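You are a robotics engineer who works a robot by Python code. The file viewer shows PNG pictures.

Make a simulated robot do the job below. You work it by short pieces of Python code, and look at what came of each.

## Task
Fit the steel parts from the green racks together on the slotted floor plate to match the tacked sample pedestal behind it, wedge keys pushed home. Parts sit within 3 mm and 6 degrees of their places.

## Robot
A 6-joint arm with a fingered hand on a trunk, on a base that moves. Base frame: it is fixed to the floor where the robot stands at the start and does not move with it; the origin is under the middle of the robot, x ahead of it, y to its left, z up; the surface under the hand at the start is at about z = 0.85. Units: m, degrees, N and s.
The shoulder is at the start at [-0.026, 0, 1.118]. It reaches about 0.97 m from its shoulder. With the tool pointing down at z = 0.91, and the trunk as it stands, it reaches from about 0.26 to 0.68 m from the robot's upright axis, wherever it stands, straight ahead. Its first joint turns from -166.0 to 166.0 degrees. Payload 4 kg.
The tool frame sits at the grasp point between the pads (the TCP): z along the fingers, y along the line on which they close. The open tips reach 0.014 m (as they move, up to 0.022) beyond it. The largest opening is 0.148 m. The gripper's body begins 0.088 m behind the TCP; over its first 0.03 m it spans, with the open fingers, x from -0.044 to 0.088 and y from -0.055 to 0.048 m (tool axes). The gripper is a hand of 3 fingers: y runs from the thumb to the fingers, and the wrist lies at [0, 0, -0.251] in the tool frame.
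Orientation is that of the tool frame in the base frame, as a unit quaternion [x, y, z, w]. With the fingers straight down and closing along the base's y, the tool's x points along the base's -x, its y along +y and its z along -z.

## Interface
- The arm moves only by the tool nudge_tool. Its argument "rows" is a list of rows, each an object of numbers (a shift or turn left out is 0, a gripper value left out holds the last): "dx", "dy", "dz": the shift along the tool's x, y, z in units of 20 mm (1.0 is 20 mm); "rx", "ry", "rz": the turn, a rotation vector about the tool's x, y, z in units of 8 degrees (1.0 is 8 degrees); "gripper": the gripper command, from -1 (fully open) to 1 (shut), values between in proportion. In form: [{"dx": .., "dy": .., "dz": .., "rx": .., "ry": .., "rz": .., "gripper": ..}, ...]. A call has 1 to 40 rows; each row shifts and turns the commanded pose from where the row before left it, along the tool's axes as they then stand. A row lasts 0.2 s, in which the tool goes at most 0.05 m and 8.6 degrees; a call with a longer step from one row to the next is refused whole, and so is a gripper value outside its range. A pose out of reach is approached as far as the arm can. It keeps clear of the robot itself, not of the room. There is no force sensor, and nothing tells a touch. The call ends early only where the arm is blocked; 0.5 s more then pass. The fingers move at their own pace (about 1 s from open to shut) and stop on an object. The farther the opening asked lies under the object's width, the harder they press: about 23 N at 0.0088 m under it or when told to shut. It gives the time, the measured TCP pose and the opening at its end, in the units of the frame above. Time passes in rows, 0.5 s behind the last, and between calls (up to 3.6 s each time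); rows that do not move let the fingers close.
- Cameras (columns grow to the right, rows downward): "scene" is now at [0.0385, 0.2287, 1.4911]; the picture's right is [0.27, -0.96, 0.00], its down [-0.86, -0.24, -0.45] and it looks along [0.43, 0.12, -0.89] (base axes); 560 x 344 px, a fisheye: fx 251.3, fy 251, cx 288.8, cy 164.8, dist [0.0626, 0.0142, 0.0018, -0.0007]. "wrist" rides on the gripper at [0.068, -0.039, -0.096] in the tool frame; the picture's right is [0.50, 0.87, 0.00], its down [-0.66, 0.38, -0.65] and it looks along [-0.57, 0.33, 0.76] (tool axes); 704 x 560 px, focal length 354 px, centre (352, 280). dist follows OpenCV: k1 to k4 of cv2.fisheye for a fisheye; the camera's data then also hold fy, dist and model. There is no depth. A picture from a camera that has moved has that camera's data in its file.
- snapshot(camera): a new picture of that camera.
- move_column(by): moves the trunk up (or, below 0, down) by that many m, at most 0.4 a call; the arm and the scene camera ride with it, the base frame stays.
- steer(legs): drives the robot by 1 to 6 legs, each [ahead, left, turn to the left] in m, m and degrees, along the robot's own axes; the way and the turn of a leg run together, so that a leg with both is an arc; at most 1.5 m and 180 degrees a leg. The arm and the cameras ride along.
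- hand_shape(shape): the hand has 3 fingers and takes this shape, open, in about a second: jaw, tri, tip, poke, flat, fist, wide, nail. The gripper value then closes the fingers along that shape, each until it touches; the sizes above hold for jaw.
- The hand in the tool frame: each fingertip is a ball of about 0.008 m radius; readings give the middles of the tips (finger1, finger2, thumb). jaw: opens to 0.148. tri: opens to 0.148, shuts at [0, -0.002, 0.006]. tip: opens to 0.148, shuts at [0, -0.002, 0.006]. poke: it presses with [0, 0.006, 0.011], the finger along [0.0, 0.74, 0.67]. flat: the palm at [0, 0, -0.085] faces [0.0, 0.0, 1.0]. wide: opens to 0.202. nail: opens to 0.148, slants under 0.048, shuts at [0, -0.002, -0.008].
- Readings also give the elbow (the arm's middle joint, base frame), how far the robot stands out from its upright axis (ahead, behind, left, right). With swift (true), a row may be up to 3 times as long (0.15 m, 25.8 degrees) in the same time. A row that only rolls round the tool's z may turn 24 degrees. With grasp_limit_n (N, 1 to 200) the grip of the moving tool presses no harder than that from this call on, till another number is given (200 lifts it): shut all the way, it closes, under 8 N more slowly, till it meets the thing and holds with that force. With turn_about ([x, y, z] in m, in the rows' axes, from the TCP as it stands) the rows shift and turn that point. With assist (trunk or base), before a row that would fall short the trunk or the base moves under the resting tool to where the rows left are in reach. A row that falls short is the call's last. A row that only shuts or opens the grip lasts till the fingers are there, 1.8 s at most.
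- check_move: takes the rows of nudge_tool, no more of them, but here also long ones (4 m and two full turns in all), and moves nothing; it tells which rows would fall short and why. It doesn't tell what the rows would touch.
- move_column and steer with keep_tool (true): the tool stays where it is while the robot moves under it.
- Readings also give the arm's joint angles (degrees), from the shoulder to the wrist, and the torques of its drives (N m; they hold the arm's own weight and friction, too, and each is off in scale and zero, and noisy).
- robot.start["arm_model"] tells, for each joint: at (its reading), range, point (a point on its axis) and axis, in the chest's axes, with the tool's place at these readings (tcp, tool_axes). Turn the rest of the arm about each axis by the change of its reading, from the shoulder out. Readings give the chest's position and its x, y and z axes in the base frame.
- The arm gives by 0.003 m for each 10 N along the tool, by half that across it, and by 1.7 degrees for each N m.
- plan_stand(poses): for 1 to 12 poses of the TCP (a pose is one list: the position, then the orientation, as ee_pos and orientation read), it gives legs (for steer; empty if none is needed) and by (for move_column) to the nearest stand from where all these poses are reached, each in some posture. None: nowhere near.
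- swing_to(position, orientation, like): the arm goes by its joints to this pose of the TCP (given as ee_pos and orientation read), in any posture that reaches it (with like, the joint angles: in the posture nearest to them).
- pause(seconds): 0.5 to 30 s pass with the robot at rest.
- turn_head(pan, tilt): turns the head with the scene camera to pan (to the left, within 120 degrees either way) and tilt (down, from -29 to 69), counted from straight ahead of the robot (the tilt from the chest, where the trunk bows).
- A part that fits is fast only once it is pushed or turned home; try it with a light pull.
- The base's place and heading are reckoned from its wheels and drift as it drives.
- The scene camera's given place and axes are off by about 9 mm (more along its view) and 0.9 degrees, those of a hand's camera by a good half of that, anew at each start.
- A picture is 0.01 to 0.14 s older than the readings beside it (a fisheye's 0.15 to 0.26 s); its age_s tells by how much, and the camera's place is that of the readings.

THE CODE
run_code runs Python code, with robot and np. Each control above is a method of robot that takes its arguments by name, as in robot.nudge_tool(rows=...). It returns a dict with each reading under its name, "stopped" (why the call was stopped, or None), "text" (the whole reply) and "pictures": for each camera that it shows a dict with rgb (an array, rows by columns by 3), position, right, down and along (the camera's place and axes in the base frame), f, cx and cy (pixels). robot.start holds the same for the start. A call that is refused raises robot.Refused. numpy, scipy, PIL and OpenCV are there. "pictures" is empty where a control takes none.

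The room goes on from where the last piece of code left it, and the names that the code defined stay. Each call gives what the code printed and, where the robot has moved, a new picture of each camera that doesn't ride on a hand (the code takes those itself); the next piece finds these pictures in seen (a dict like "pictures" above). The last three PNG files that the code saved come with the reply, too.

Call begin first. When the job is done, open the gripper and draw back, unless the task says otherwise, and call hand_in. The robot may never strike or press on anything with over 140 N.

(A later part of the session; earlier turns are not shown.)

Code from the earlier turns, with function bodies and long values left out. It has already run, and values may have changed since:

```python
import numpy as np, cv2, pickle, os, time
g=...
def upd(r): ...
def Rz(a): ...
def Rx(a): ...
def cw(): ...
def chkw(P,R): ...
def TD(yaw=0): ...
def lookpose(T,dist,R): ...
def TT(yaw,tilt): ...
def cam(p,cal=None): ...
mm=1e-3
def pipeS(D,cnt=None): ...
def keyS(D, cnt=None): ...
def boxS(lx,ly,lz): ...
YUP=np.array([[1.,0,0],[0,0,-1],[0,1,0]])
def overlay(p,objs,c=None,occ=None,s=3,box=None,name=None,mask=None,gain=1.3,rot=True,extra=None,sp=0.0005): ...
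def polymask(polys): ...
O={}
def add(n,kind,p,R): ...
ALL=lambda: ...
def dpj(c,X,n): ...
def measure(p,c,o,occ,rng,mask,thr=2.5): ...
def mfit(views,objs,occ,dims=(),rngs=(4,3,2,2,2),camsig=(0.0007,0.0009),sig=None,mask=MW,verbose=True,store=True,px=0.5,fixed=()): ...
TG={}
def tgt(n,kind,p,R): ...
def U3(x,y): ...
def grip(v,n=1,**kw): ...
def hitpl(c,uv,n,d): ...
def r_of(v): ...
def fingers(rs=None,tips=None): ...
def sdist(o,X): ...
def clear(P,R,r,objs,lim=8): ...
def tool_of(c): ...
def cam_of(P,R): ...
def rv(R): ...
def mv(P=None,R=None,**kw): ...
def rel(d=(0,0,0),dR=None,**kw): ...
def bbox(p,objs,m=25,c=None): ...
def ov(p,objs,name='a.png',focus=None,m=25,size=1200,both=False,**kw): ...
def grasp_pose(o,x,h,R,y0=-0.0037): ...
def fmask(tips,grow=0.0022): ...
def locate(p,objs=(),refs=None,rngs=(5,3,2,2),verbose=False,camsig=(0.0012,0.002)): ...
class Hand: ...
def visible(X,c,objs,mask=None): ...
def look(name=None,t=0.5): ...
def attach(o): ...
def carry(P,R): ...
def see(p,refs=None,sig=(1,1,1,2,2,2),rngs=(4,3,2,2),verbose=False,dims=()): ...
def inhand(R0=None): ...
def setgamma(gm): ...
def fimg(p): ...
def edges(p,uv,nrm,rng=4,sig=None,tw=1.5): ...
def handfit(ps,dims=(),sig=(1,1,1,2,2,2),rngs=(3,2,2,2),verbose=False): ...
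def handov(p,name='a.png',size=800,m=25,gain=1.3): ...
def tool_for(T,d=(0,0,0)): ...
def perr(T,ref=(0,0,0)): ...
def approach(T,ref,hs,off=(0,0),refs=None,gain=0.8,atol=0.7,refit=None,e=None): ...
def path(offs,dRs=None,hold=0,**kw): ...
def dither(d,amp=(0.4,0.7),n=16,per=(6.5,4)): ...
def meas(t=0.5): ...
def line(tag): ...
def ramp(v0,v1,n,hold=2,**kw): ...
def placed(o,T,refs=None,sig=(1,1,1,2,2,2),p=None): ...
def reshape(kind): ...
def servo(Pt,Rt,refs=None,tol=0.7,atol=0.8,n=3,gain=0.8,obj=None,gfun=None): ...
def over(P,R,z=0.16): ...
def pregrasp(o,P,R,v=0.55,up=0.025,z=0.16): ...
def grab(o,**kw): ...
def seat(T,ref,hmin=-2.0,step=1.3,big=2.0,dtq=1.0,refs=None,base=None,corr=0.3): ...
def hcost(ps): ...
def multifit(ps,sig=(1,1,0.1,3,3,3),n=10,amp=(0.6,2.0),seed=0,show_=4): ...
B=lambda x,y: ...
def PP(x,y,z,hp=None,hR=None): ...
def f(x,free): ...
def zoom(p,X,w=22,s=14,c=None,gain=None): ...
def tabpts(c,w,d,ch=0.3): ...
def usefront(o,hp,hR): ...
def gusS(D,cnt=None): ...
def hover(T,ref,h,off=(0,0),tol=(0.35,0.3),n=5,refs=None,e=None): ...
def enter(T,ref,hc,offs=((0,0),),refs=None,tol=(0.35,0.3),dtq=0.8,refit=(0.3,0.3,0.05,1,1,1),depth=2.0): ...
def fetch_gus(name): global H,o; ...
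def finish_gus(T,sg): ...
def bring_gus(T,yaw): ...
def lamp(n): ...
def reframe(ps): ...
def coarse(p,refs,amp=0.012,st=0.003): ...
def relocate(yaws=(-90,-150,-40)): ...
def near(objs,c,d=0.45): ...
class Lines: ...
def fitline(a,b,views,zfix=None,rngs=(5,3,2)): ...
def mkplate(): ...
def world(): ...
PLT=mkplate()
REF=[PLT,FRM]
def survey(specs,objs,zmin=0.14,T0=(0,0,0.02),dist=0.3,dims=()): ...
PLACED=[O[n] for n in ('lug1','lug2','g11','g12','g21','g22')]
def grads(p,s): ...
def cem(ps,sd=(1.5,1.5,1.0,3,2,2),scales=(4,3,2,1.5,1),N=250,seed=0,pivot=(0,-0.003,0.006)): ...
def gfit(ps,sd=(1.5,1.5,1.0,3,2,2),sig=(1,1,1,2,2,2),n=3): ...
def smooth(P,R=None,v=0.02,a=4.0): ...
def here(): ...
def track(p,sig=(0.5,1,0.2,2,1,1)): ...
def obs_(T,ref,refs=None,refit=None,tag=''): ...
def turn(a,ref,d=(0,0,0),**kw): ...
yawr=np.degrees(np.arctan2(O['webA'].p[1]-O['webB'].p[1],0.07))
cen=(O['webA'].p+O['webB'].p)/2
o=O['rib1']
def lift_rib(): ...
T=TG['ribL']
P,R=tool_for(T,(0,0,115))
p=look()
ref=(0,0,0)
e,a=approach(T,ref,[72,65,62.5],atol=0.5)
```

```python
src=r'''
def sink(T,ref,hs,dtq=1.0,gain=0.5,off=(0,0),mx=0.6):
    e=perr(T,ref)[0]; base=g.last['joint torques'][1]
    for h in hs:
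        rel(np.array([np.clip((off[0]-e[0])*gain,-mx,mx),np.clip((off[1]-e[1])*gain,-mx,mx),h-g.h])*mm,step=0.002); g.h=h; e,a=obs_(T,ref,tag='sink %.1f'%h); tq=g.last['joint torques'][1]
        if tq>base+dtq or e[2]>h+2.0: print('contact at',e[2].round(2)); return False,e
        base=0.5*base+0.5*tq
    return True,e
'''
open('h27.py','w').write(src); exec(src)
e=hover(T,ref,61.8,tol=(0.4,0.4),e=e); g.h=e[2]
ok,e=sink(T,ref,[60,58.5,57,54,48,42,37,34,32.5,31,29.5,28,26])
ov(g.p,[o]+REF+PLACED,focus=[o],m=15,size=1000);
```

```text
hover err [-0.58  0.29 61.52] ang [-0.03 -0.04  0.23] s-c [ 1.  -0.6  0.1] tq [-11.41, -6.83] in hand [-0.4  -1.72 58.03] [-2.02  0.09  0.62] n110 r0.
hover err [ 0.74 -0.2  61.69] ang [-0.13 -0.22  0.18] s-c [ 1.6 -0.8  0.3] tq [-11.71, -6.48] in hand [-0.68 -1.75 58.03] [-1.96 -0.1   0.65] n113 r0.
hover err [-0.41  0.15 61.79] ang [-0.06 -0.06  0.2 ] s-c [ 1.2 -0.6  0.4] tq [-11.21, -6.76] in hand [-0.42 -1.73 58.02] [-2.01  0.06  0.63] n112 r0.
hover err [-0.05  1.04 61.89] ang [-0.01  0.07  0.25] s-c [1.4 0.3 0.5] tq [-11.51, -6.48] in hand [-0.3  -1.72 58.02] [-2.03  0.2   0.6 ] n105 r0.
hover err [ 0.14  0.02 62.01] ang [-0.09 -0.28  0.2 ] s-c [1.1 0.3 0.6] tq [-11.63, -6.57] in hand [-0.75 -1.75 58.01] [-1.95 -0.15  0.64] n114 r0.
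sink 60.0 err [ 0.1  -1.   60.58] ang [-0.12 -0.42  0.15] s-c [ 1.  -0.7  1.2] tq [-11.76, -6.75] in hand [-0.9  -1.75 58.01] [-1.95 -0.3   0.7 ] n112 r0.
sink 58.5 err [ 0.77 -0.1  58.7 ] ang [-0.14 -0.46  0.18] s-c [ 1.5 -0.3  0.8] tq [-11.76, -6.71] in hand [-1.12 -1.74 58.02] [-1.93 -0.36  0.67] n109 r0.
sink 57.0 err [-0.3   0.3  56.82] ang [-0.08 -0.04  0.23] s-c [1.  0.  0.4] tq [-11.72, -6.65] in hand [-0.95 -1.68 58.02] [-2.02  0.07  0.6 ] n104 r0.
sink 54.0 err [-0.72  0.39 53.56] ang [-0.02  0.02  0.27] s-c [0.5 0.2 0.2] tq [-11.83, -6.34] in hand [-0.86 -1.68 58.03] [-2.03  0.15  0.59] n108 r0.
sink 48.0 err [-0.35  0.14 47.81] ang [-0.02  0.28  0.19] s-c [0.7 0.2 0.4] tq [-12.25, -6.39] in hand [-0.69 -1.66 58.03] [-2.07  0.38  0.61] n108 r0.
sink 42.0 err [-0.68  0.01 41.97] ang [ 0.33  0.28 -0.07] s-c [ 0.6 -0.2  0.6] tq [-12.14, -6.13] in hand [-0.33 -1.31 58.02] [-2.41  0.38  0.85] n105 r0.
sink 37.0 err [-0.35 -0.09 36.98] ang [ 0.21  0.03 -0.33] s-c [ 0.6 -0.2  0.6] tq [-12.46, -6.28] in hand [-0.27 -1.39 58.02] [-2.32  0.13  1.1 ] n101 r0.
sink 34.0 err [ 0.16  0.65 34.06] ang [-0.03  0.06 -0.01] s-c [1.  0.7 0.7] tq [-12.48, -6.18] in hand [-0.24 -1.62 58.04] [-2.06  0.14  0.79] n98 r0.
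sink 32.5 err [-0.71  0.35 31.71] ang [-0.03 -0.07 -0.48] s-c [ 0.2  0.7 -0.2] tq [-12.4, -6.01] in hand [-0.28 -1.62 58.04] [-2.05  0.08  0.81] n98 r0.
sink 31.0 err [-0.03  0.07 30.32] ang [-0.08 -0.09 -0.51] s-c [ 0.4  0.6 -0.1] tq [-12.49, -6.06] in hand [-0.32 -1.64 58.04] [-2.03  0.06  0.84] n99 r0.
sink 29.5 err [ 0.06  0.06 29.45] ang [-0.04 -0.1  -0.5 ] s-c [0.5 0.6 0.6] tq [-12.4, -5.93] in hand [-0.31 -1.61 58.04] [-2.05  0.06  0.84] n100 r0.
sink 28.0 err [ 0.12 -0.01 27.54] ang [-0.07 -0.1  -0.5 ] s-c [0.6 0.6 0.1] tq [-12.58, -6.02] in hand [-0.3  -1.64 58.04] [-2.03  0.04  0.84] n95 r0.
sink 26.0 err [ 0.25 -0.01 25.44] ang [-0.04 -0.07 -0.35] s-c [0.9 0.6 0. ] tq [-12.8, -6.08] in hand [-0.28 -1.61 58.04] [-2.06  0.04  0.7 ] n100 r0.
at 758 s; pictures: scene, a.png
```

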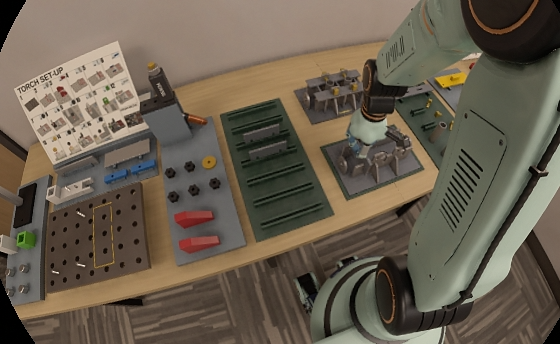

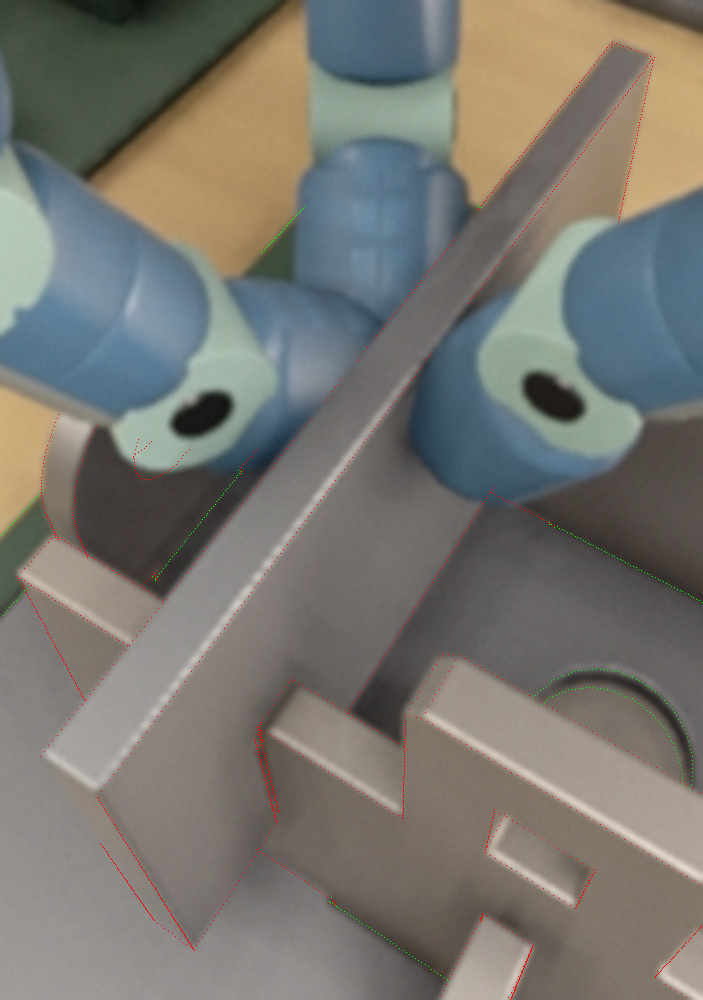

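```python
ok,e=sink(T,ref,[20,13,7,3.5,1.5,0.3,-0.9,-2.0])
assert e[2]<1.0
rel([0,0,0.0008]); r=grip(0.8,n=3); print(r['fingertips']); rel([0,0,0.045],step=0.006); p=placed(o,T,refs=g.refs,sig=(1,1,1,1,1,1))
PLACED.append(o); g.refs=REF+PLACED
ov(g.p,[o]+REF+PLACED,focus=[o],m=60,size=1000);
```

```text
sink 20.0 err [-0.04  0.02 19.67] ang [-0.12 -0.19 -0.49] s-c [0.6 0.7 0.3] tq [-12.65, -6.01] in hand [-0.41 -1.68 58.05] [-2.   -0.09  0.81] n94 r0.
sink 13.0 err [ 0.07 -0.09 12.12] ang [ 0.05 -0.21 -0.21] s-c [ 0.7  0.3 -0.3] tq [-12.97, -5.96] in hand [-0.4  -1.41 58.04] [-2.15 -0.1   0.57] n95 r0.
sink 7.0 err [0.1  0.53 6.75] ang [-0.03 -0.35 -0.2 ] s-c [0.6 1.  0.4] tq [-12.92, -5.5] in hand [-0.52 -1.54 58.05] [-2.05 -0.21  0.59] n93 r0.
sink 3.5 err [0.13 0.46 3.37] ang [-0.02 -0.29 -0.33] s-c [0.7 1.2 0.5] tq [-13.02, -5.4] in hand [-0.5  -1.54 58.06] [-2.08 -0.17  0.7 ] n85 r0.
sink 1.5 err [0.24 0.46 0.94] ang [ 0.03 -0.31 -0.4 ] s-c [0.9 1.4 0.1] tq [-13.32, -5.53] in hand [-0.52 -1.47 58.06] [-2.11 -0.19  0.78] n87 r0.
sink 0.3 err [0.14 0.07 0.35] ang [ 0.33 -0.4  -0.24] s-c [0.8 0.9 0.7] tq [-13.17, -5.42] in hand [-0.58 -1.13 58.05] [-2.43 -0.25  0.63] n85 r0.
sink -0.9 err [ 0.13  0.47 -0.68] ang [ 0.64 -0.27 -0.3 ] s-c [0.9 1.  0.9] tq [-13.3, -5.48] in hand [-0.53 -0.84 58.06] [-2.71 -0.15  0.68] n74 r0.
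sink -2.0 err [ 0.21  0.63 -0.8 ] ang [ 0.74 -0.32 -0.33] s-c [1.  1.3 1.9] tq [-12.44, -5.04] in hand [-0.59 -0.7  58.06] [-2.83 -0.19  0.72] n74 r0.
[[0.0079, 0.0069, 0.0042], [-0.0079, 0.007, 0.0028], [0.0008, -0.0137, 0.0055]]
rib1 -> ribL off [-0.04 -0.24 -0.19] ang [ 0.2   0.08 -0.15] (85, 0.268631539786424) sd [0.17 0.16 0.51]
at 772 s; pictures: scene, a.png
```

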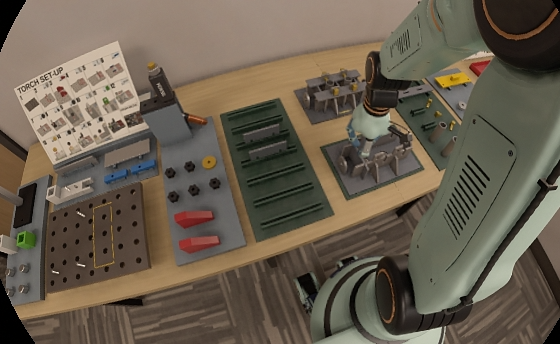

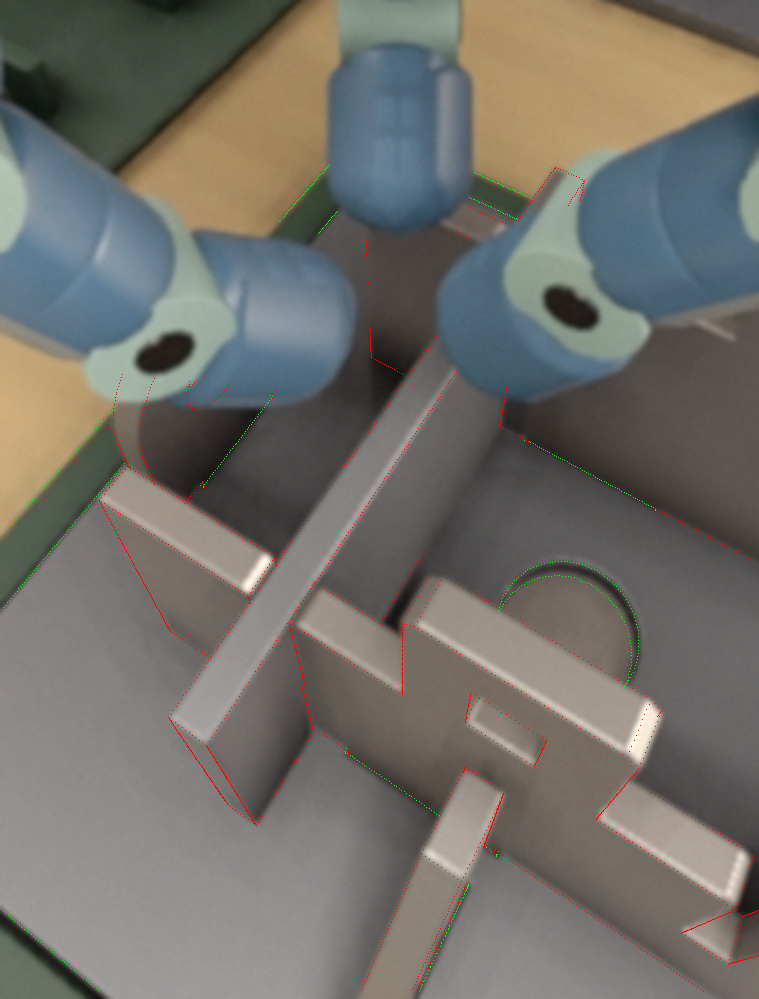

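```python
src=r'''
def grab(o,**kw):
    P0,R0=g.P.copy(),g.R.copy(); g.hR0=R0.T@o.R; attach(o); g.hpre=g.hp.copy()
    r=grip(1.0,n=3,**kw); p=look()
    print('grab w',r['gripper_width'],r['fingertips'],'hp before',np.round(g.hp*1000,2))
    return p
'''
open('h27.py','a').write(src); exec(src)
def fetch_rib(n):
    global o
    over([0.03,0.2],TD(-90),0.17); grip(0.6)
    o=O[n]; P,R=grasp_pose(o,0,52.5,TD(-90),y0=-0.003)
    p=pregrasp(o,P,R,v=0.6,up=0.025,z=0.14); lift_rib()
def bring_rib(T,yaw):
    P,R=tool_for(T,(0,0,115)); a_=rv(R@TD(yaw).T); print(a_); assert abs(a_).max()<8
    smooth([0,0.17,0.18],TD((yaw-90)/2)); smooth(P,R)
    p=look(); gfit([p],n=2,sd=(1,1,0.5,2,1.5,1.5),sig=(1,1,0.5,2,2,2))
    e,a=obs_(T,ref)
    turn(-a,ref,d=(-e[0],-e[1],85-e[2]),step=0.008); e,a=obs_(T,ref)
    return approach(T,ref,[72,65,62.5],atol=0.7)
fetch_rib('rib2'); T=TG['ribR']; T.R=Rz(180+yawr); e,a=bring_rib(T,-180)
ov(g.p,[o]+REF+PLACED,focus=[o],m=15,size=1000);
```

```text
clear {'rib2': (np.float64(3.3), 'f2', 0)}
 servo 0 [ 0.4 -0.8  0.3] [ 0.18 -0.02 -0.13] cam shift [-0.5  1.8 -1.3]
 servo 1 [ 0.1 -0.1  0.2] [ 0.17 -0.02 -0.13] cam shift [ 0.4 -0.2 -1.9]
 servo 0 [-0.7  1.6 -2.2] [ 0.16  0.48 -0.14] cam shift [-0.6  1.4  0.3]
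 servo 1 [ 0.7 -2.3  2.5] [ 0.22 -0.07 -0.12] cam shift [-0.5  1.2 -1.2]
 servo 2 [-0.9 -0.6  0.5] [ 0.24 -0.06 -0.11] cam shift [-0.3  2.4 -0.5]
 servo 3 [ 0.6  1.1 -0.8] [ 0.25 -0.51 -0.19] cam shift [ 0.3  1.8 -0.8]
grab w 0.0063 [[0.0039, 0.006, 0.0051], [-0.0071, 0.005, 0.0038], [-0.0005, -0.0101, 0.0049]] hp before [ 1.46 -1.13 59.32]
69.6 in hand [-0.36  1.38 58.83] [-2.4  -1.16  0.33] n97 r0.16 sd [0.13 0.16 0.26]
[[0.0039, 0.006, 0.0051], [-0.0071, 0.005, 0.0038], [-0.0005, -0.0101, 0.0049]]
93.9 in hand [ 0.35 -0.94 58.72] [-0.1  -0.51  0.53] n110 r0.09 sd [0.11 0.1  0.25]
[ 1.4702 -0.2034  0.3061]
81.8 in hand [-0.06 -0.48 59.12] [-0.25 -0.9   1.09] n120 r0.32 sd [0.11 0.15 0.43]
81.0 in hand [-0.06 -0.46 59.15] [-0.25 -0.89  1.09] n120 r0.33 sd [0.11 0.15 0.42]
 err [ -0.36  -0.31 115.47] ang [-0.09  0.49 -0.62] s-c [ 0.9 -0.2  0.8] tq [-13.96, -7.78] in hand [-0.05 -0.48 59.14] [-0.23 -0.89  1.09] n120 
 err [ 0.25  0.19 85.54] ang [-0.07  0.04 -0.2 ] s-c [1.2 0.1 1.3] tq [-14.51, -7.48] in hand [-0.08 -0.62 59.15] [-0.08 -0.89  1.16] n118 r0.
start err [ 0.26  0.19 85.54] ang [-0.07  0.05 -0.2 ] s-c [1.2 0.1 1.3] tq [-14.51, -7.57] in hand [-0.09 -0.62 59.15] [-0.08 -0.9   1.16] n119 r0.
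h=72.0 err [-0.08  0.29 71.72] ang [ 0.01  0.09 -0.2 ] s-c [1.1 0.3 1. ] tq [-14.88, -7.3] in hand [-0.12 -0.72 59.15] [ 0.03 -0.95  1.2 ] n117 r0.
h=65.0 err [-0.33 -0.73 64.53] ang [-0.02  0.12 -0.18] s-c [ 0.8 -0.5  0.6] tq [-15.0, -7.23] in hand [-0.14 -0.75 59.15] [ 0.03 -0.98  1.19] n115 r0.
h=62.5 err [ 0.03  0.16 62.63] ang [ 0.03  0.16 -0.22] s-c [ 1.  -0.2  0.7] tq [-15.07, -7.14] in hand [-0.2  -0.75 59.14] [ 0.04 -1.05  1.22] n116 r0.
at 810 s; pictures: scene, a.png
```

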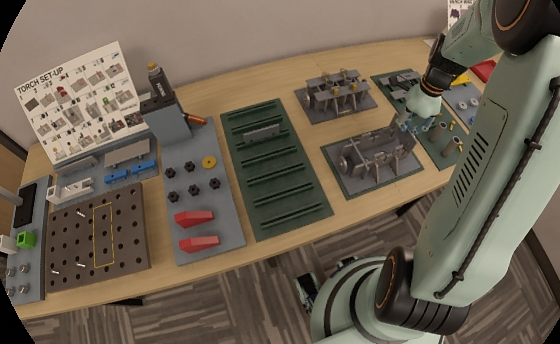

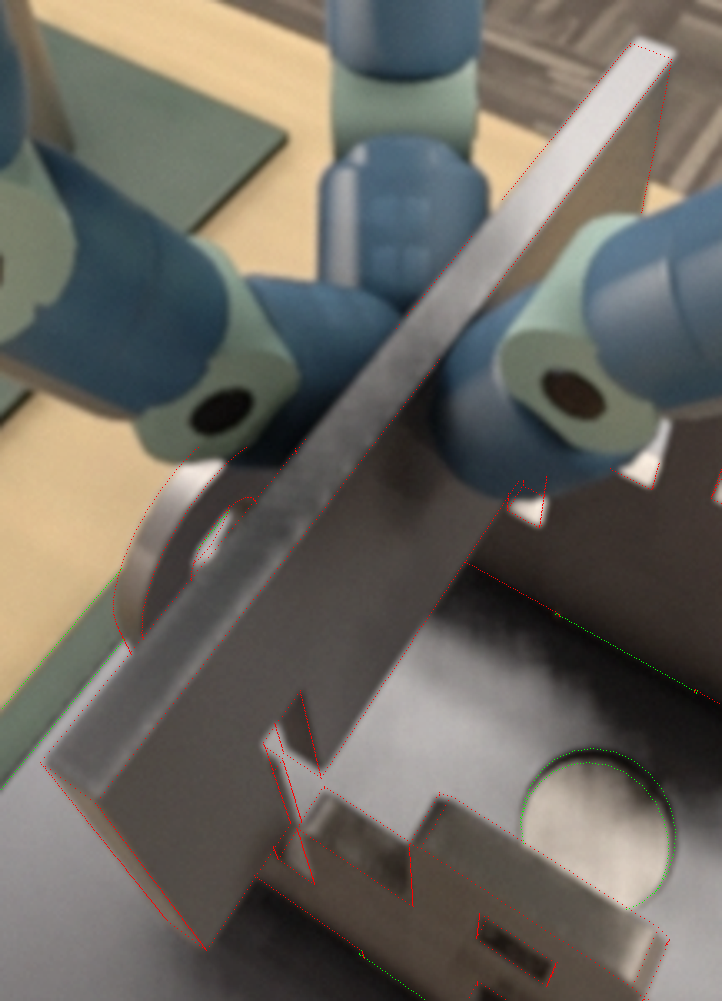

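```python
g.h=e[2]
ok,e=sink(T,ref,[60.5,59,57,54,48,42,37,34,32,30.5,29,27,24,18,12,7,3.5,1.5,0.3,-0.9,-2.0])
if e[2]<1.0:
    rel([0,0,0.0008]); r=grip(0.8,n=3); print(r['fingertips']); rel([0,0,0.045],step=0.006); p=placed(o,T,refs=g.refs,sig=(1,1,1,1,1,1))
    PLACED.append(o); g.refs=REF+PLACED
ov(g.p,[o]+REF+PLACED,focus=[o],m=60,size=1000);
```

```text
sink 60.5 err [-0.01  0.07 60.28] ang [ 0.03  0.4  -0.29] s-c [ 1.1 -0.2  0.5] tq [-15.17, -7.11] in hand [-0.37 -0.77 59.12] [ 0.05 -1.26  1.3 ] n116 r0.
sink 59.0 err [-1.1   0.37 58.48] ang [ 0.05  0.59 -0.33] s-c [0.2 0.1 0.2] tq [-14.94, -7.12] in hand [-0.59 -0.8  59.11] [ 0.09 -1.47  1.37] n121 r0.
sink 57.0 err [ 0.24 -0.17 57.02] ang [-0.01  0.49 -0.33] s-c [ 0.9 -0.2  0.7] tq [-15.34, -6.92] in hand [-0.41 -0.73 59.1 ] [ 0.02 -1.32  1.34] n119 r0.
sink 54.0 err [ 0.28 -0.53 53.81] ang [-1.18  0.4  -0.2 ] s-c [1.  0.4 0.5] tq [-15.08, -6.4] in hand [-0.29  0.2  59.07] [-1.   -1.19  1.27] n113 r0.
sink 48.0 err [ 0.29  0.24 47.82] ang [-1.07  0.54 -1.74] s-c [1.4 0.9 0.5] tq [-14.97, -6.64] in hand [-0.54  0.25 59.06] [-0.98 -1.33  2.72] n111 r0.
sink 42.0 err [-0.66  0.2  41.69] ang [-0.2   0.61 -0.89] s-c [0.6 0.2 0.3] tq [-15.48, -6.77] in hand [-0.53 -0.54 59.07] [-0.13 -1.41  1.94] n115 r0.
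sink 37.0 err [ 0.12  0.64 36.48] ang [-0.11  0.95 -0.68] s-c [1.3 0.5 0.1] tq [-15.71, -7.14] in hand [-0.92 -0.62 59.06] [-0.11 -1.82  1.71] n105 r0.
sink 34.0 err [ 0.15 -0.2  33.07] ang [-0.35  0.88 -0.91] s-c [ 1.4  0.3 -0.3] tq [-15.56, -6.78] in hand [-0.79 -0.45 59.05] [-0.26 -1.67  1.97] n106 r0.
sink 32.0 err [ 0.14 -0.18 32.19] ang [-0.27  0.94 -0.87] s-c [1.5 0.1 0.8] tq [-15.52, -6.7] in hand [-0.81 -0.53 59.04] [-0.19 -1.7   1.92] n103 r0.
sink 30.5 err [-0.56  0.14 30.31] ang [-0.23  0.78 -0.93] s-c [0.7 0.3 0.4] tq [-15.66, -6.74] in hand [-0.68 -0.54 59.03] [-0.16 -1.59  1.97] n104 r0.
sink 29.0 err [-0.65 -0.89 28.39] ang [-0.27  0.6  -0.87] s-c [ 0.1 -0.6 -0. ] tq [-15.76, -6.57] in hand [-0.52 -0.53 59.02] [-0.18 -1.43  1.92] n102 r0.
sink 27.0 err [-0.18  0.3  26.88] ang [-0.54  0.76 -0.76] s-c [0.4 0.4 0.5] tq [-15.09, -6.17] in hand [-0.68 -0.28 59.  ] [-0.43 -1.59  1.8 ] n100 r0.
sink 24.0 err [-0.25 -0.96 23.16] ang [-0.93  0.93 -0.3 ] s-c [ 0.3 -0.3 -0.3] tq [-15.92, -5.86] in hand [-0.77  0.16 58.97] [-0.81 -1.77  1.35] n100 r0.
sink 18.0 err [-0.21 -0.86 17.97] ang [-0.73  1.48 -0.24] s-c [ 0.8 -0.7  0.5] tq [-15.19, -5.6] in hand [-1.35  0.04 58.95] [-0.57 -2.42  1.3 ] n98 r0.
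sink 12.0 err [-0.3  -0.73 12.96] ang [-0.48  1.54 -0.32] s-c [ 0.6 -1.1  1.5] tq [-15.27, -5.22] in hand [-1.4  -0.07 58.94] [-0.31 -2.48  1.36] n95 r0.
sink 7.0 err [-0.11  0.01  7.86] ang [0.15 1.59 0.05] s-c [ 0.7 -1.   1.4] tq [-14.91, -4.42] in hand [-1.54 -0.25 58.93] [ 0.22 -2.65  1.03] n86 r0.
sink 3.5 err [-0.29 -0.04  3.22] ang [0.15 1.61 0.1 ] s-c [ 0.5 -1.2  0.2] tq [-15.48, -5.05] in hand [-1.64 -0.31 58.92] [ 0.16 -2.74  1.  ] n84 r0.
sink 1.5 err [-0.29 -0.2   1.34] ang [0.15 1.77 0.22] s-c [ 0.6 -1.4  0.3] tq [-15.51, -5.67] in hand [-1.87 -0.32 58.91] [ 0.15 -2.88  0.98] n82 r0.
sink 0.3 err [-0.24 -0.05  0.24] ang [0.28 1.91 0.27] s-c [ 0.6 -1.5  0.4] tq [-15.42, -5.55] in hand [-2.   -0.43 58.9 ] [ 0.25 -3.06  0.96] n82 r0.
sink -0.9 err [-0.3   0.22 -0.92] ang [0.38 1.5  0.2 ] s-c [ 0.  -1.3  0.5] tq [-15.26, -5.08] in hand [-1.59 -0.51 58.9 ] [ 0.37 -2.63  0.95] n76 r0.
sink -2.0 err [ 0.03  0.48 -1.27] ang [0.6  1.22 0.19] s-c [ 0.1 -0.9  1.2] tq [-14.48, -4.88] in hand [-1.38 -0.6  58.9 ] [ 0.66 -2.2   0.92] n76 r0.
[[0.0078, 0.0078, 0.0051], [-0.0082, 0.0075, 0.0043], [0.0004, -0.0127, 0.0046]]
rib2 -> ribR off [ 0.5   0.33 -0.88] ang [-0.23  0.09  0.13] (73, 0.24809284806209397) sd [0.26 0.61 0.56]
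at 840 s; pictures: scene, a.png
```

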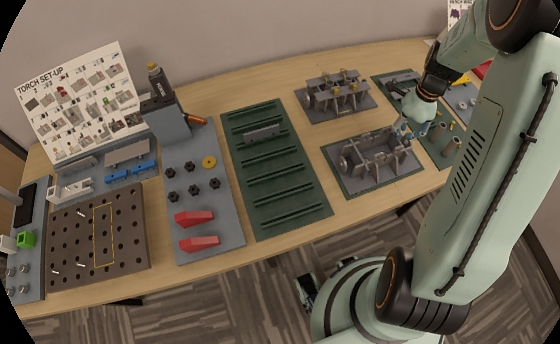

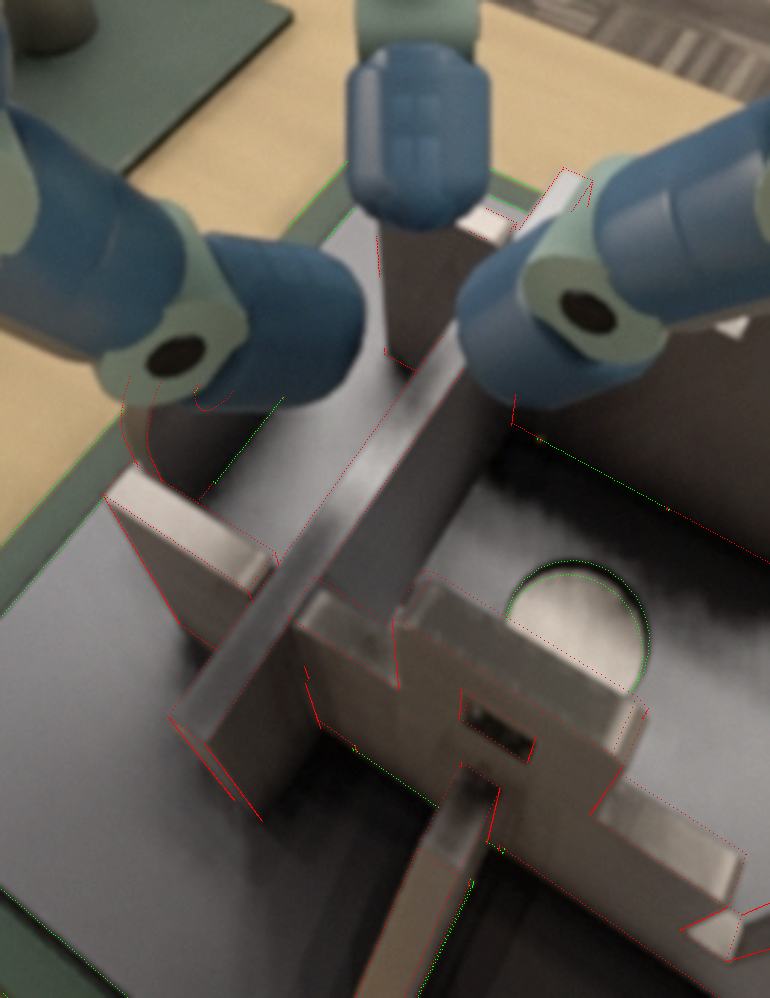

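```python
def report(objs):
    for q in objs:
        if q.kind in ('cap','pipe'): a=rv(q.R@YUP.T)
        else: a=rv(q.R)
        R_=q.R@YUP.T if q.kind in ('cap','pipe') else q.R
        print('%-6s'%q.name,np.round(q.p*1000,1),np.round(rv(R_@Rz(-90*np.round(a[2]/90))),1),q.res[0],round(q.res[1],2))
def full_survey(specs=((-30,0),(-75,10),(-120,15),(-165,10),(-210,0)),z=0.04):
    Pc=cw()[0]
    if Pc[2]<0.165: rel([0,0,0.17-Pc[2]],step=0.02)
    upd(robot.hand_shape(shape='wide')); g.grip=-1
    for q in PLACED: q.sig=(1,1,1,1,1,1)
    V=[]
    for y,t in specs:
        P,R=lookpose((0,0,z),0.3,TT(y,t)); assert P[2]>0.14,P
        if not chkw(P,R).startswith('every'): print('skip',y,t); continue
        mv(P,R,astep=8); p=look(t=0.8); locate(p,[],REF); V.append(p)
    mfit(V,PLACED,world(),fixed=REF,rngs=(3,2,2,2),verbose=False); report(PLACED); return V
V=full_survey(((-210,0),(-165,10),(-120,15),(-75,10),(-30,0)))
ov(V[3],PLACED+REF,focus=[PLT]+PLACED,m=10,size=1100);
```

```text
lug1   [  0.5 116.5   0.2] [ 0.6 -0.4 -1.2] 541 0.33
lug2   [   0.5 -116.4   -0. ] [-0.4  0.2 -0.2] 498 0.23
g11    [55.7 35.3 -0.2] [ 0.1  0.2 -0. ] 357 0.24
g12    [ 55.7 -35.6  -0.8] [-0.2  0.5  1.1] 420 0.22
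g21    [-55.6  35.2  -0.4] [-0.2 -0.5 -0.1] 369 0.13
g22    [-55.4 -35.1  -0.9] [-0.  -0.7 -0.2] 396 0.16
webA   [35.   0.3  0. ] [0.  0.1 0.3] 1276 0.31
webB   [-34.9   0.3   0. ] [0.  0.2 0.1] 1328 0.32
rib1   [ 0.2 69.4 -0.1] [-1.  -0.2 -0.2] 485 0.27
rib2   [  0.9 -69.4  -0.4] [ 0.1 -0.   0. ] 436 0.34
at 854 s; pictures: scene, a.png
```

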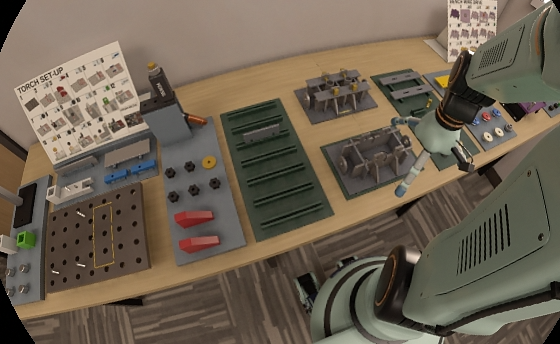

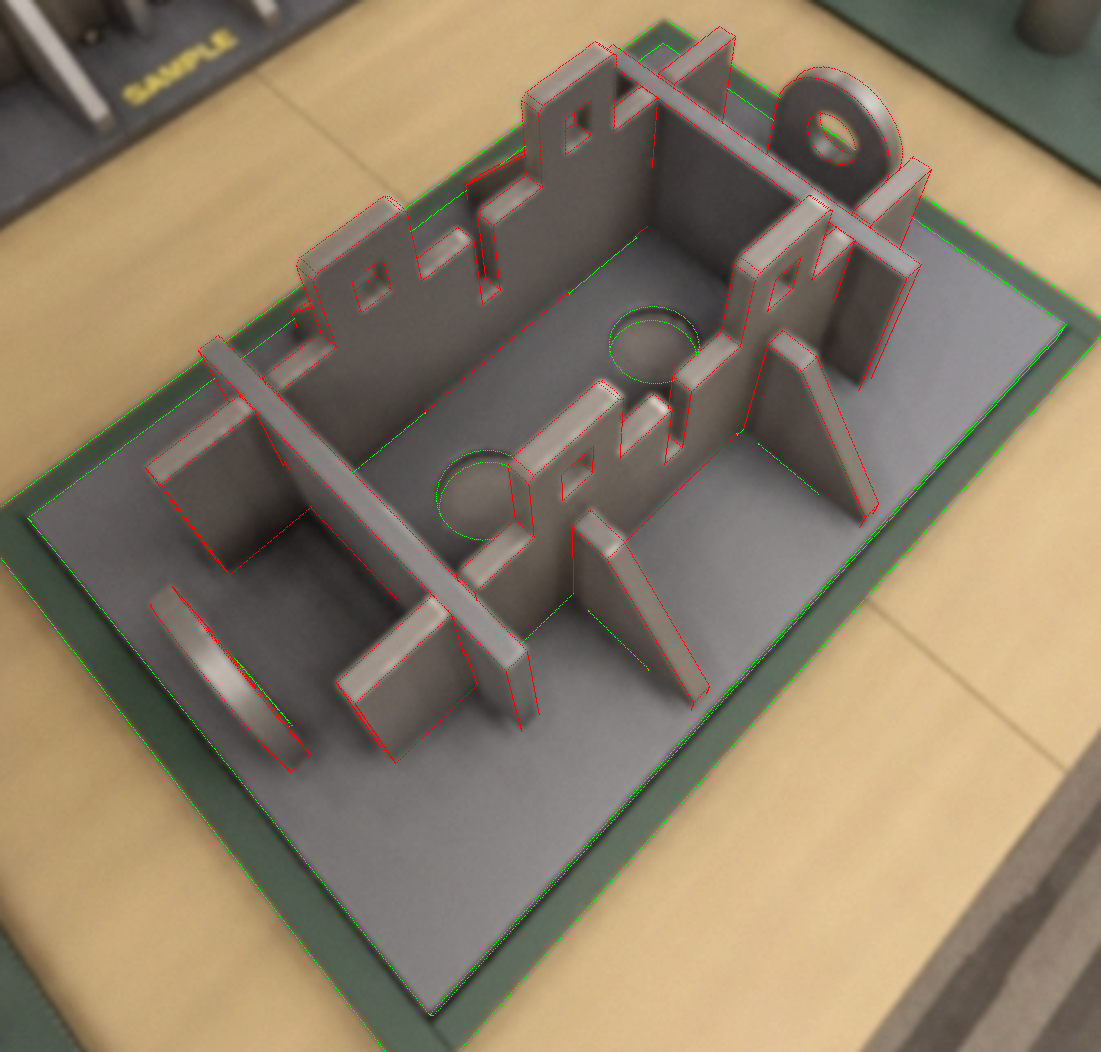

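```python
upd(robot.hand_shape(shape='jaw')); grip(0.6)
T=TG['ribM']; T.p=np.array([0.05,0.3,0])*mm; T.R=Rz(0)
fetch_rib('rib3'); e,a=bring_rib(T,0)
e=hover(T,ref,62,tol=(0.4,0.4),e=e); g.h=e[2]
ok,e=sink(T,ref,[60.5,59,57,54,48,42,37,34,32,30.5,29,27,25])
print(clear(g.P,g.R,0.007,PLACED,10))
ov(g.p,[o]+REF+PLACED,focus=[o],m=60,size=1000);
```

```text
clear {'rib3': (np.float64(3.3), 'f2', 0)}
 servo 0 [ 2.4 -1.8  0.6] [ 0.12 -0.05  0.22] cam shift [-0.2  2.1 -1.3]
 servo 1 [-0.  -1.   0.6] [ 0.13 -0.05  0.23] cam shift [-0.   2.4 -1.8]
 servo 0 [-0.9  0.2  0.3] [ 0.13 -0.    0.21] cam shift [-0.9  1.3 -0.5]
 servo 1 [-0.6  0.1 -0.9] [-0.13 -0.09  0.33] cam shift [-0.3  0.6 -0.8]
 servo 2 [0.3 0.8 1.4] [ 0.14 -0.02  0.22] cam shift [-1.   1.3 -0.9]
 servo 3 [-0.1 -0.2  0.3] [ 0.15 -0.    0.22] cam shift [ 0.2  1.6 -0.3]
grab w 0.0045 [[0.005, 0.0034, 0.0048], [-0.0056, 0.0041, 0.004], [0.0, -0.0112, 0.0058]] hp before [-0.1  -2.31 58.16]
71.5 in hand [-0.91  0.96 58.17] [-3.09 -0.66  0.41] n94 r0.16 sd [0.14 0.17 0.22]
[[0.005, 0.0034, 0.0048], [-0.0056, 0.0041, 0.004], [0.0, -0.0112, 0.0058]]
94.8 in hand [ 0.25 -1.74 58.4 ] [-0.54  0.38 -0.08] n107 r0.10 sd [0.12 0.1  0.25]
[-1.3917 -0.5026 -0.3005]
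74.2 in hand [ 0.17 -1.76 57.55] [-0.99  0.23 -0.4 ] n123 r0.29 sd [0.13 0.11 0.32]
74.0 in hand [ 0.18 -1.76 57.55] [-0.99  0.24 -0.41] n123 r0.30 sd [0.13 0.11 0.32]
 err [ -0.44   0.73 116.56] ang [ 0.39 -0.28  0.05] s-c [0.2 0.5 0.6] tq [-11.52, -7.55] in hand [ 0.17 -1.78 57.53] [-0.98  0.21 -0.4 ] n126 r0.
 err [-0.23  0.01 85.04] ang [-0.08 -0.24  0.  ] s-c [-0.3  0.6  0.6] tq [-12.29, -7.15] in hand [-0.01 -1.78 57.51] [-0.94  0.02 -0.36] n131 r0.
start err [-0.25  0.01 85.08] ang [-0.08 -0.28 -0.02] s-c [-0.3  0.6  0.6] tq [-12.22, -7.09] in hand [-0.04 -1.79 57.5 ] [-0.94 -0.02 -0.34] n132 r0.
h=72.0 err [ 0.   -0.16 72.01] ang [-0.05 -0.44 -0.07] s-c [-0.4  0.4  0.6] tq [-12.6, -7.0] in hand [-0.2  -1.77 57.48] [-0.96 -0.2  -0.27] n128 r0.
h=65.0 err [ 0.19 -0.37 64.77] ang [-0.11 -0.51 -0.12] s-c [-0.3  0.1  0.4] tq [-13.03, -6.99] in hand [-0.25 -1.83 57.48] [-0.91 -0.28 -0.22] n124 r0.
h=62.5 err [ 0.31 -0.48 62.31] ang [-0.09 -0.49 -0.13] s-c [-0.  -0.3  0.2] tq [-13.01, -6.85] in hand [-0.25 -1.82 57.48] [-0.92 -0.26 -0.22] n126 r0.
hover err [-0.47  0.78 62.44] ang [-0.06 -0.25 -0.1 ] s-c [-0.3  0.6  0.3] tq [-12.54, -6.8] in hand [ 0.04 -1.8  57.47] [-0.96 -0.02 -0.26] n127 r0.
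hover err [-0.65  0.76 62.42] ang [-0.03 -0.06 -0.06] s-c [-0.6  1.1  0.3] tq [-12.78, -6.79] in hand [ 0.23 -1.8  57.46] [-0.98  0.17 -0.31] n126 r0.
hover err [ 0.77  0.33 62.51] ang [-0.11 -0.45 -0.1 ] s-c [-0.1  1.3  0.4] tq [-12.99, -6.73] in hand [-0.19 -1.83 57.45] [-0.91 -0.22 -0.25] n126 r0.
hover err [ 0.84  0.36 62.54] ang [-0.1  -0.53 -0.14] s-c [0.5 1.5 0.4] tq [-12.79, -6.81] in hand [-0.25 -1.81 57.45] [-0.92 -0.29 -0.22] n123 r0.
hover err [-0.35 -0.45 62.76] ang [-0.1  -0.52 -0.17] s-c [-0.1  0.9  0.6] tq [-12.86, -6.74] in hand [-0.24 -1.82 57.45] [-0.93 -0.28 -0.18] n125 r0.
sink 60.5 err [-0.09 -0.59 59.89] ang [-0.11 -0.51 -0.13] s-c [-0.   0.6 -0. ] tq [-12.94, -6.82] in hand [-0.25 -1.83 57.45] [-0.91 -0.27 -0.21] n120 r0.
sink 59.0 err [-0.01 -0.67 58.98] ang [-0.12 -0.49 -0.17] s-c [0.  0.2 0.6] tq [-12.98, -6.89] in hand [-0.22 -1.86 57.46] [-0.91 -0.24 -0.16] n122 r0.
sink 57.0 err [ 0.51 -0.35 56.98] ang [-0.11 -0.57 -0.22] s-c [0.6 0.2 0.6] tq [-12.97, -6.71] in hand [-0.19 -1.85 57.47] [-0.91 -0.31 -0.11] n124 r0.
sink 54.0 err [ 0.48 -0.27 53.75] ang [-0.12 -0.98 -0.19] s-c [0.4 0.1 0.4] tq [-13.05, -6.72] in hand [-0.52 -1.85 57.47] [-0.89 -0.7  -0.14] n122 r0.
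sink 48.0 err [-0.94  0.03 47.71] ang [-0.05 -0.5  -0.28] s-c [-0.3  0.3  0.3] tq [-13.42, -6.53] in hand [-0.08 -1.84 57.46] [-0.98 -0.26 -0.07] n121 r0.
sink 42.0 err [-0.81 -0.13 41.78] ang [0.13 0.07 0.01] s-c [-0.1 -0.   0.4] tq [-13.35, -6.46] in hand [ 0.38 -1.71 57.46] [-1.14  0.3  -0.37] n113 r0.
sink 37.0 err [-0.82 -0.14 36.32] ang [0.15 0.11 0.01] s-c [-0.4 -0.1 -0.1] tq [-13.73, -6.39] in hand [ 0.51 -1.69 57.46] [-1.16  0.35 -0.36] n111 r0.
sink 34.0 err [-0.59 -0.15 33.06] ang [0.26 0.17 0.04] s-c [-0.5 -0.3 -0.3] tq [-13.49, -6.37] in hand [ 0.61 -1.61 57.46] [-1.26  0.43 -0.4 ] n106 r0.
sink 32.0 err [-0.38 -0.27 31.66] ang [ 0.16  0.07 -0.24] s-c [-0.7 -0.4  0.3] tq [-13.59, -6.18] in hand [ 0.56 -1.68 57.46] [-1.17  0.33 -0.13] n108 r0.
sink 30.5 err [-0.31 -0.26 29.77] ang [ 0.19 -0.01 -0.29] s-c [-0.8 -0.6 -0.1] tq [-13.6, -6.36] in hand [ 0.54 -1.65 57.46] [-1.2   0.25 -0.07] n109 r0.
sink 29.0 err [-0.12 -0.51 28.37] ang [ 0.03 -0.14 -0.15] s-c [-0.8 -0.8 -0. ] tq [-13.58, -6.16] in hand [ 0.46 -1.78 57.46] [-1.05  0.11 -0.2 ] n100 r0.
sink 27.0 err [ 0.46  0.48 26.32] ang [-0.04 -0.07 -0.11] s-c [-0.3  0.  -0.1] tq [-13.79, -6.26] in hand [ 0.52 -1.85 57.46] [-0.99  0.17 -0.25] n107 r0.
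sink 25.0 err [-0.14  0.36 24.51] ang [-0.2  -0.23 -0.12] s-c [-0.8  0.3  0.1] tq [-13.71, -5.97] in hand [ 0.4  -2.   57.47] [-0.85  0.04 -0.24] n102 r0.
{'webA': (np.float64(4.5), 'f2', 10), 'webB': (np.float64(3.9), 'f1', 10)}
at 911 s; pictures: scene, a.png
```

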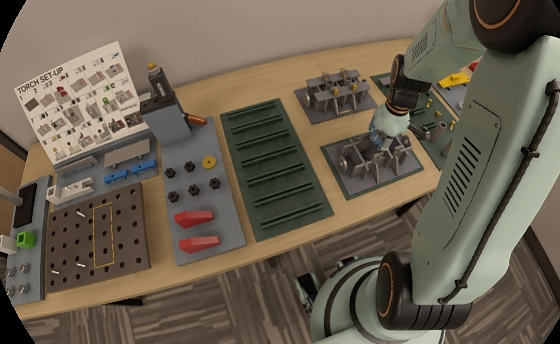

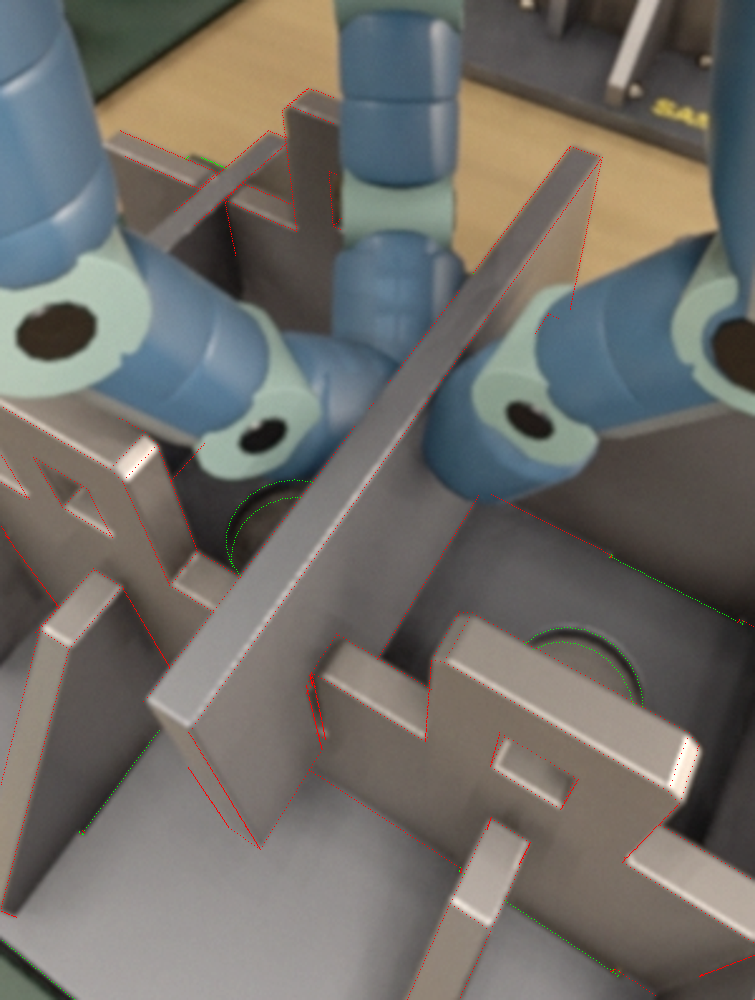

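```python
gp=(0,0,52); g.refit=(0.5,1.5,0.5,3,1,1); base=g.last['joint torques'][1]; hcur=e[2]; tilt=0
for h,t_ in ((20,3),(16,7),(12,11),(8,15),(4,18),(1.5,21)):
    eg=perr(T,gp)[0]; dv=float(np.clip(-eg[1]*0.6,-0.6,0.6)); dR=Rx(t_-tilt); pv=o.p+o.R@(np.array(gp)*mm); d=np.array([0,dv,h-hcur])
    turn([t_-tilt,0,0],gp,d=d,step=0.0015,astep=1.5)
    Pn=pv+d*mm+dR@(g.P-pv); Rn=dR@g.R; o.p=o.p+[0,0,d[2]*mm]; g.hp=(o.p-Pn)@Rn; g.hR=Rn.T@o.R
    tilt=t_; hcur=h; e,a=obs_(T,ref,tag='h%.1f t%d'%(h,t_)); print('    ',g.last['fingertips'],g.last['joint torques'],clear(g.P,g.R,0.007,PLACED,10))
    if g.last['joint torques'][1]>base+2.5 or abs(a).max()>5 or abs(e[2]-h)>3: print('halt'); break
ov(g.p,[o]+REF+PLACED,focus=[o],m=60,size=1000);
```

```text
h20.0 t3 err [ 0.5   1.66 19.19] ang [ 2.1  -0.29 -0.13] s-c [-0.2 -0.1 -0.6] tq [-13.79, -5.44] in hand [ 0.34 -2.84 57.58] [ 0.04 -0.   -0.17] n95 r0.
     [[0.005, 0.0034, 0.0048], [-0.0056, 0.0041, 0.004], [-0.0005, -0.0121, 0.0064]] [-0.01, -13.79, 1.02, -5.44, 0.32, 0.31, 0.13] {'webA': (np.float64(2.6), 'f2', 10), 'webB': (np.float64(2.7), 'f1', 10)}
h16.0 t7 err [ 0.86  2.7  15.56] ang [ 3.69  0.01 -0.38] s-c [ 0.4 -0.7 -0.2] tq [-13.96, -5.09] in hand [ 0.49 -4.74 57.7 ] [ 2.19  0.17 -0.16] n82 r0.
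     [[0.005, 0.0034, 0.0048], [-0.0056, 0.0041, 0.004], [-0.0005, -0.0121, 0.0064]] [-0.62, -13.96, 1.2, -5.09, 0.7, 0.66, 0.11] {'webA': (np.float64(2.1), 'f2', 10), 'webB': (np.float64(2.8), 'f1', 11)}
h12.0 t11 err [ 0.8   2.94 12.37] ang [ 3.72  0.1  -0.34] s-c [ 0.4 -1.1  0.7] tq [-13.68, -4.77] in hand [ 0.72 -7.99 57.68] [ 6.07  0.4  -0.1 ] n81 r0.
     [[0.005, 0.0034, 0.0048], [-0.0056, 0.0041, 0.004], [-0.0005, -0.0121, 0.0064]] [-1.34, -13.68, 1.21, -4.77, 0.98, 0.8, 0.11] {'webA': (np.float64(2.4), 'f2', 11), 'webB': (np.float64(2.9), 'f1', 11)}
h8.0 t15 err [0.83 2.73 8.65] ang [ 3.11  0.   -0.41] s-c [ 0.4 -1.4  1. ] tq [-13.56, -4.5] in hand [  0.45 -11.39  57.21] [10.37  0.13 -0.08] n76 r0.
     [[0.0051, 0.0049, 0.0048], [-0.0048, 0.0046, 0.0041], [0.0001, -0.0102, 0.0063]] [-1.06, -13.56, 1.12, -4.5, 0.91, 0.88, 0.1] {'webA': (np.float64(2.9), 'f2', 11), 'webB': (np.float64(3.3), 'f1', 11)}
h4.0 t18 err [0.71 2.57 4.8 ] ang [ 2.76 -0.41 -0.42] s-c [-0.2 -1.6  1.1] tq [-14.09, -3.45] in hand [ -0.07 -14.25  56.66] [13.88 -0.34 -0.15] n64 r0.
     [[0.0051, 0.0049, 0.0048], [-0.0055, 0.005, 0.0053], [0.0001, -0.0102, 0.0063]] [-1.45, -14.09, 1.08, -3.45, 0.95, 1.64, 0.1] {'webA': (np.float64(4.0), 'f2', 12), 'webB': (np.float64(3.5), 'f1', 12)}
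h1.5 t21 err [0.9  2.48 2.62] ang [ 2.36 -0.3  -0.49] s-c [ 0.1 -1.8  1.4] tq [-14.17, -3.23] in hand [  0.02 -16.58  55.98] [17.17 -0.3  -0.11] n62 r0.
     [[0.0051, 0.0049, 0.0048], [-0.0041, 0.006, 0.0054], [0.0003, -0.011, 0.0049]] [-1.09, -14.17, 1.27, -3.23, 0.93, 1.43, 0.12] {'webA': (np.float64(5.4), 'f2', 12), 'webB': (np.float64(5.1), 'f1', 12)}
at 920 s; pictures: scene, a.png
```

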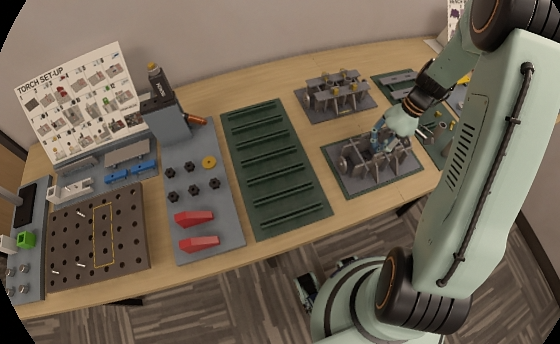

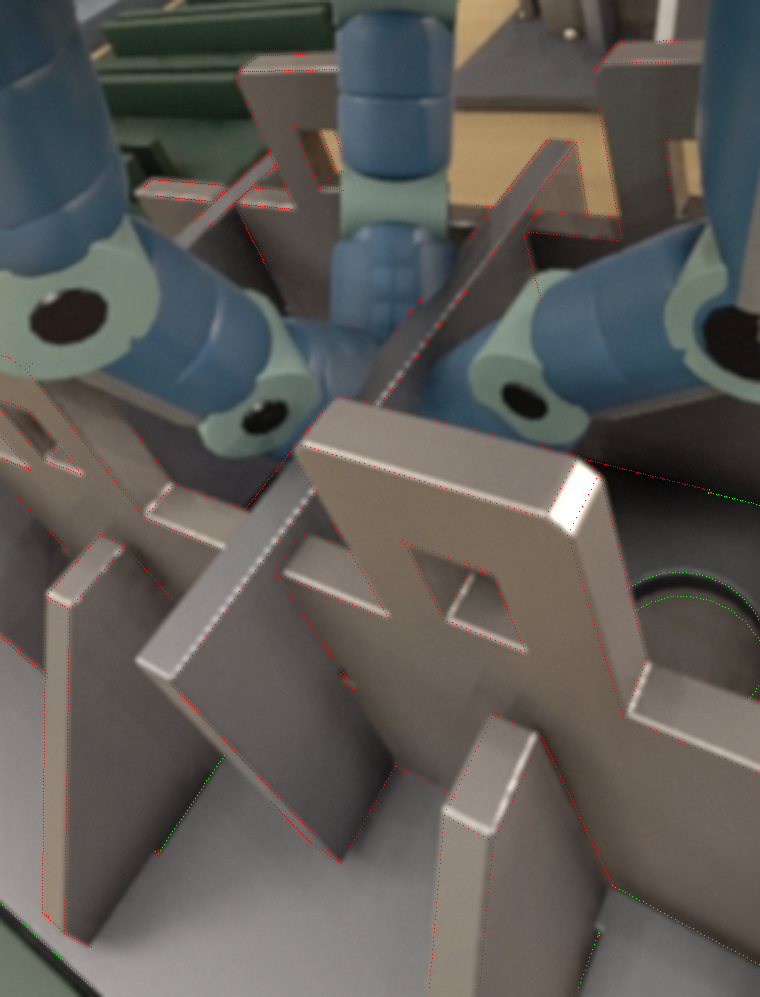

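```python
g.refit=(0.5,1.5,0.5,3,1,1)
for k in range(3):
    turn([-1.8,0,0],gp,d=(-0.2,0.3,0),step=0.0015,astep=1.0); tilt-=1.8; e,a=obs_(T,ref,tag='t%.1f'%tilt); print('    ',g.last['joint torques'],clear(g.P,g.R,0.007,PLACED,10))
    if a[0]<0.9: break
g.h=e[2]; g.refit=(0.5,0.7,0.3,1.5,1,1)
ok,e=sink(T,ref,[1.0,-0.2,-1.3],gain=0,dtq=1.2)
print(clear(g.P,g.R,0.011,PLACED,10))
```

```text
t19.2 err [0.81 2.25 2.09] ang [ 2.22 -0.21 -0.45] s-c [ 0.3 -2.   0.9] tq [-14.51, -3.84] in hand [  0.01 -15.64  56.26] [15.89 -0.32 -0.18] n63 r0.
     [-1.11, -14.51, 1.2, -3.84, 0.93, 1.43, 0.12] {'webA': (np.float64(4.4), 'f2', 12), 'webB': (np.float64(4.1), 'f1', 12)}
t17.4 err [0.76 1.67 1.57] ang [ 1.17 -0.18 -0.54] s-c [ 0.5 -1.9  0.5] tq [-14.77, -3.62] in hand [  0.26 -14.95  56.51] [14.96 -0.04 -0.08] n63 r0.
     [-1.24, -14.77, 1.17, -3.62, 0.91, 1.47, 0.14] {'webA': (np.float64(2.7), 'f2', 12), 'webB': (np.float64(2.3), 'f1', 13)}
t15.6 err [0.63 2.03 1.25] ang [ 2.13 -0.21 -0.42] s-c [ 0.6 -2.5  0. ] tq [-14.38, -3.65] in hand [  0.09 -12.98  56.85] [12.5  -0.22 -0.27] n63 r0.
     [-1.49, -14.38, 1.05, -3.65, 0.92, 1.52, 0.09] {'webA': (np.float64(2.0), 'f2', 13), 'webB': (np.float64(1.4), 'f1', 13)}
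sink 1.0 err [0.59 2.09 1.2 ] ang [ 2.17 -0.26 -0.43] s-c [ 0.4 -2.4  0.2] tq [-13.97, -2.77] in hand [ -0.02 -12.93  56.85] [12.44 -0.27 -0.28] n65 r0.
sink -0.2 err [0.8  2.25 0.39] ang [ 2.29 -0.5  -0.48] s-c [ 0.5 -2.5  0.5] tq [-14.33, -3.62] in hand [ -0.17 -12.81  56.85] [12.41 -0.53 -0.26] n56 r0.
sink -1.3 err [ 0.85  2.36 -0.32] ang [ 2.35 -0.63 -0.52] s-c [ 0.4 -2.5  0.9] tq [-13.93, -3.19] in hand [ -0.29 -12.7   56.83] [12.4  -0.66 -0.21] n52 r0.
{'webA': (np.float64(-0.1), 'f2', 12), 'webB': (np.float64(-1.0), 'f1', 12)}
at 926 s; pictures: scene
```

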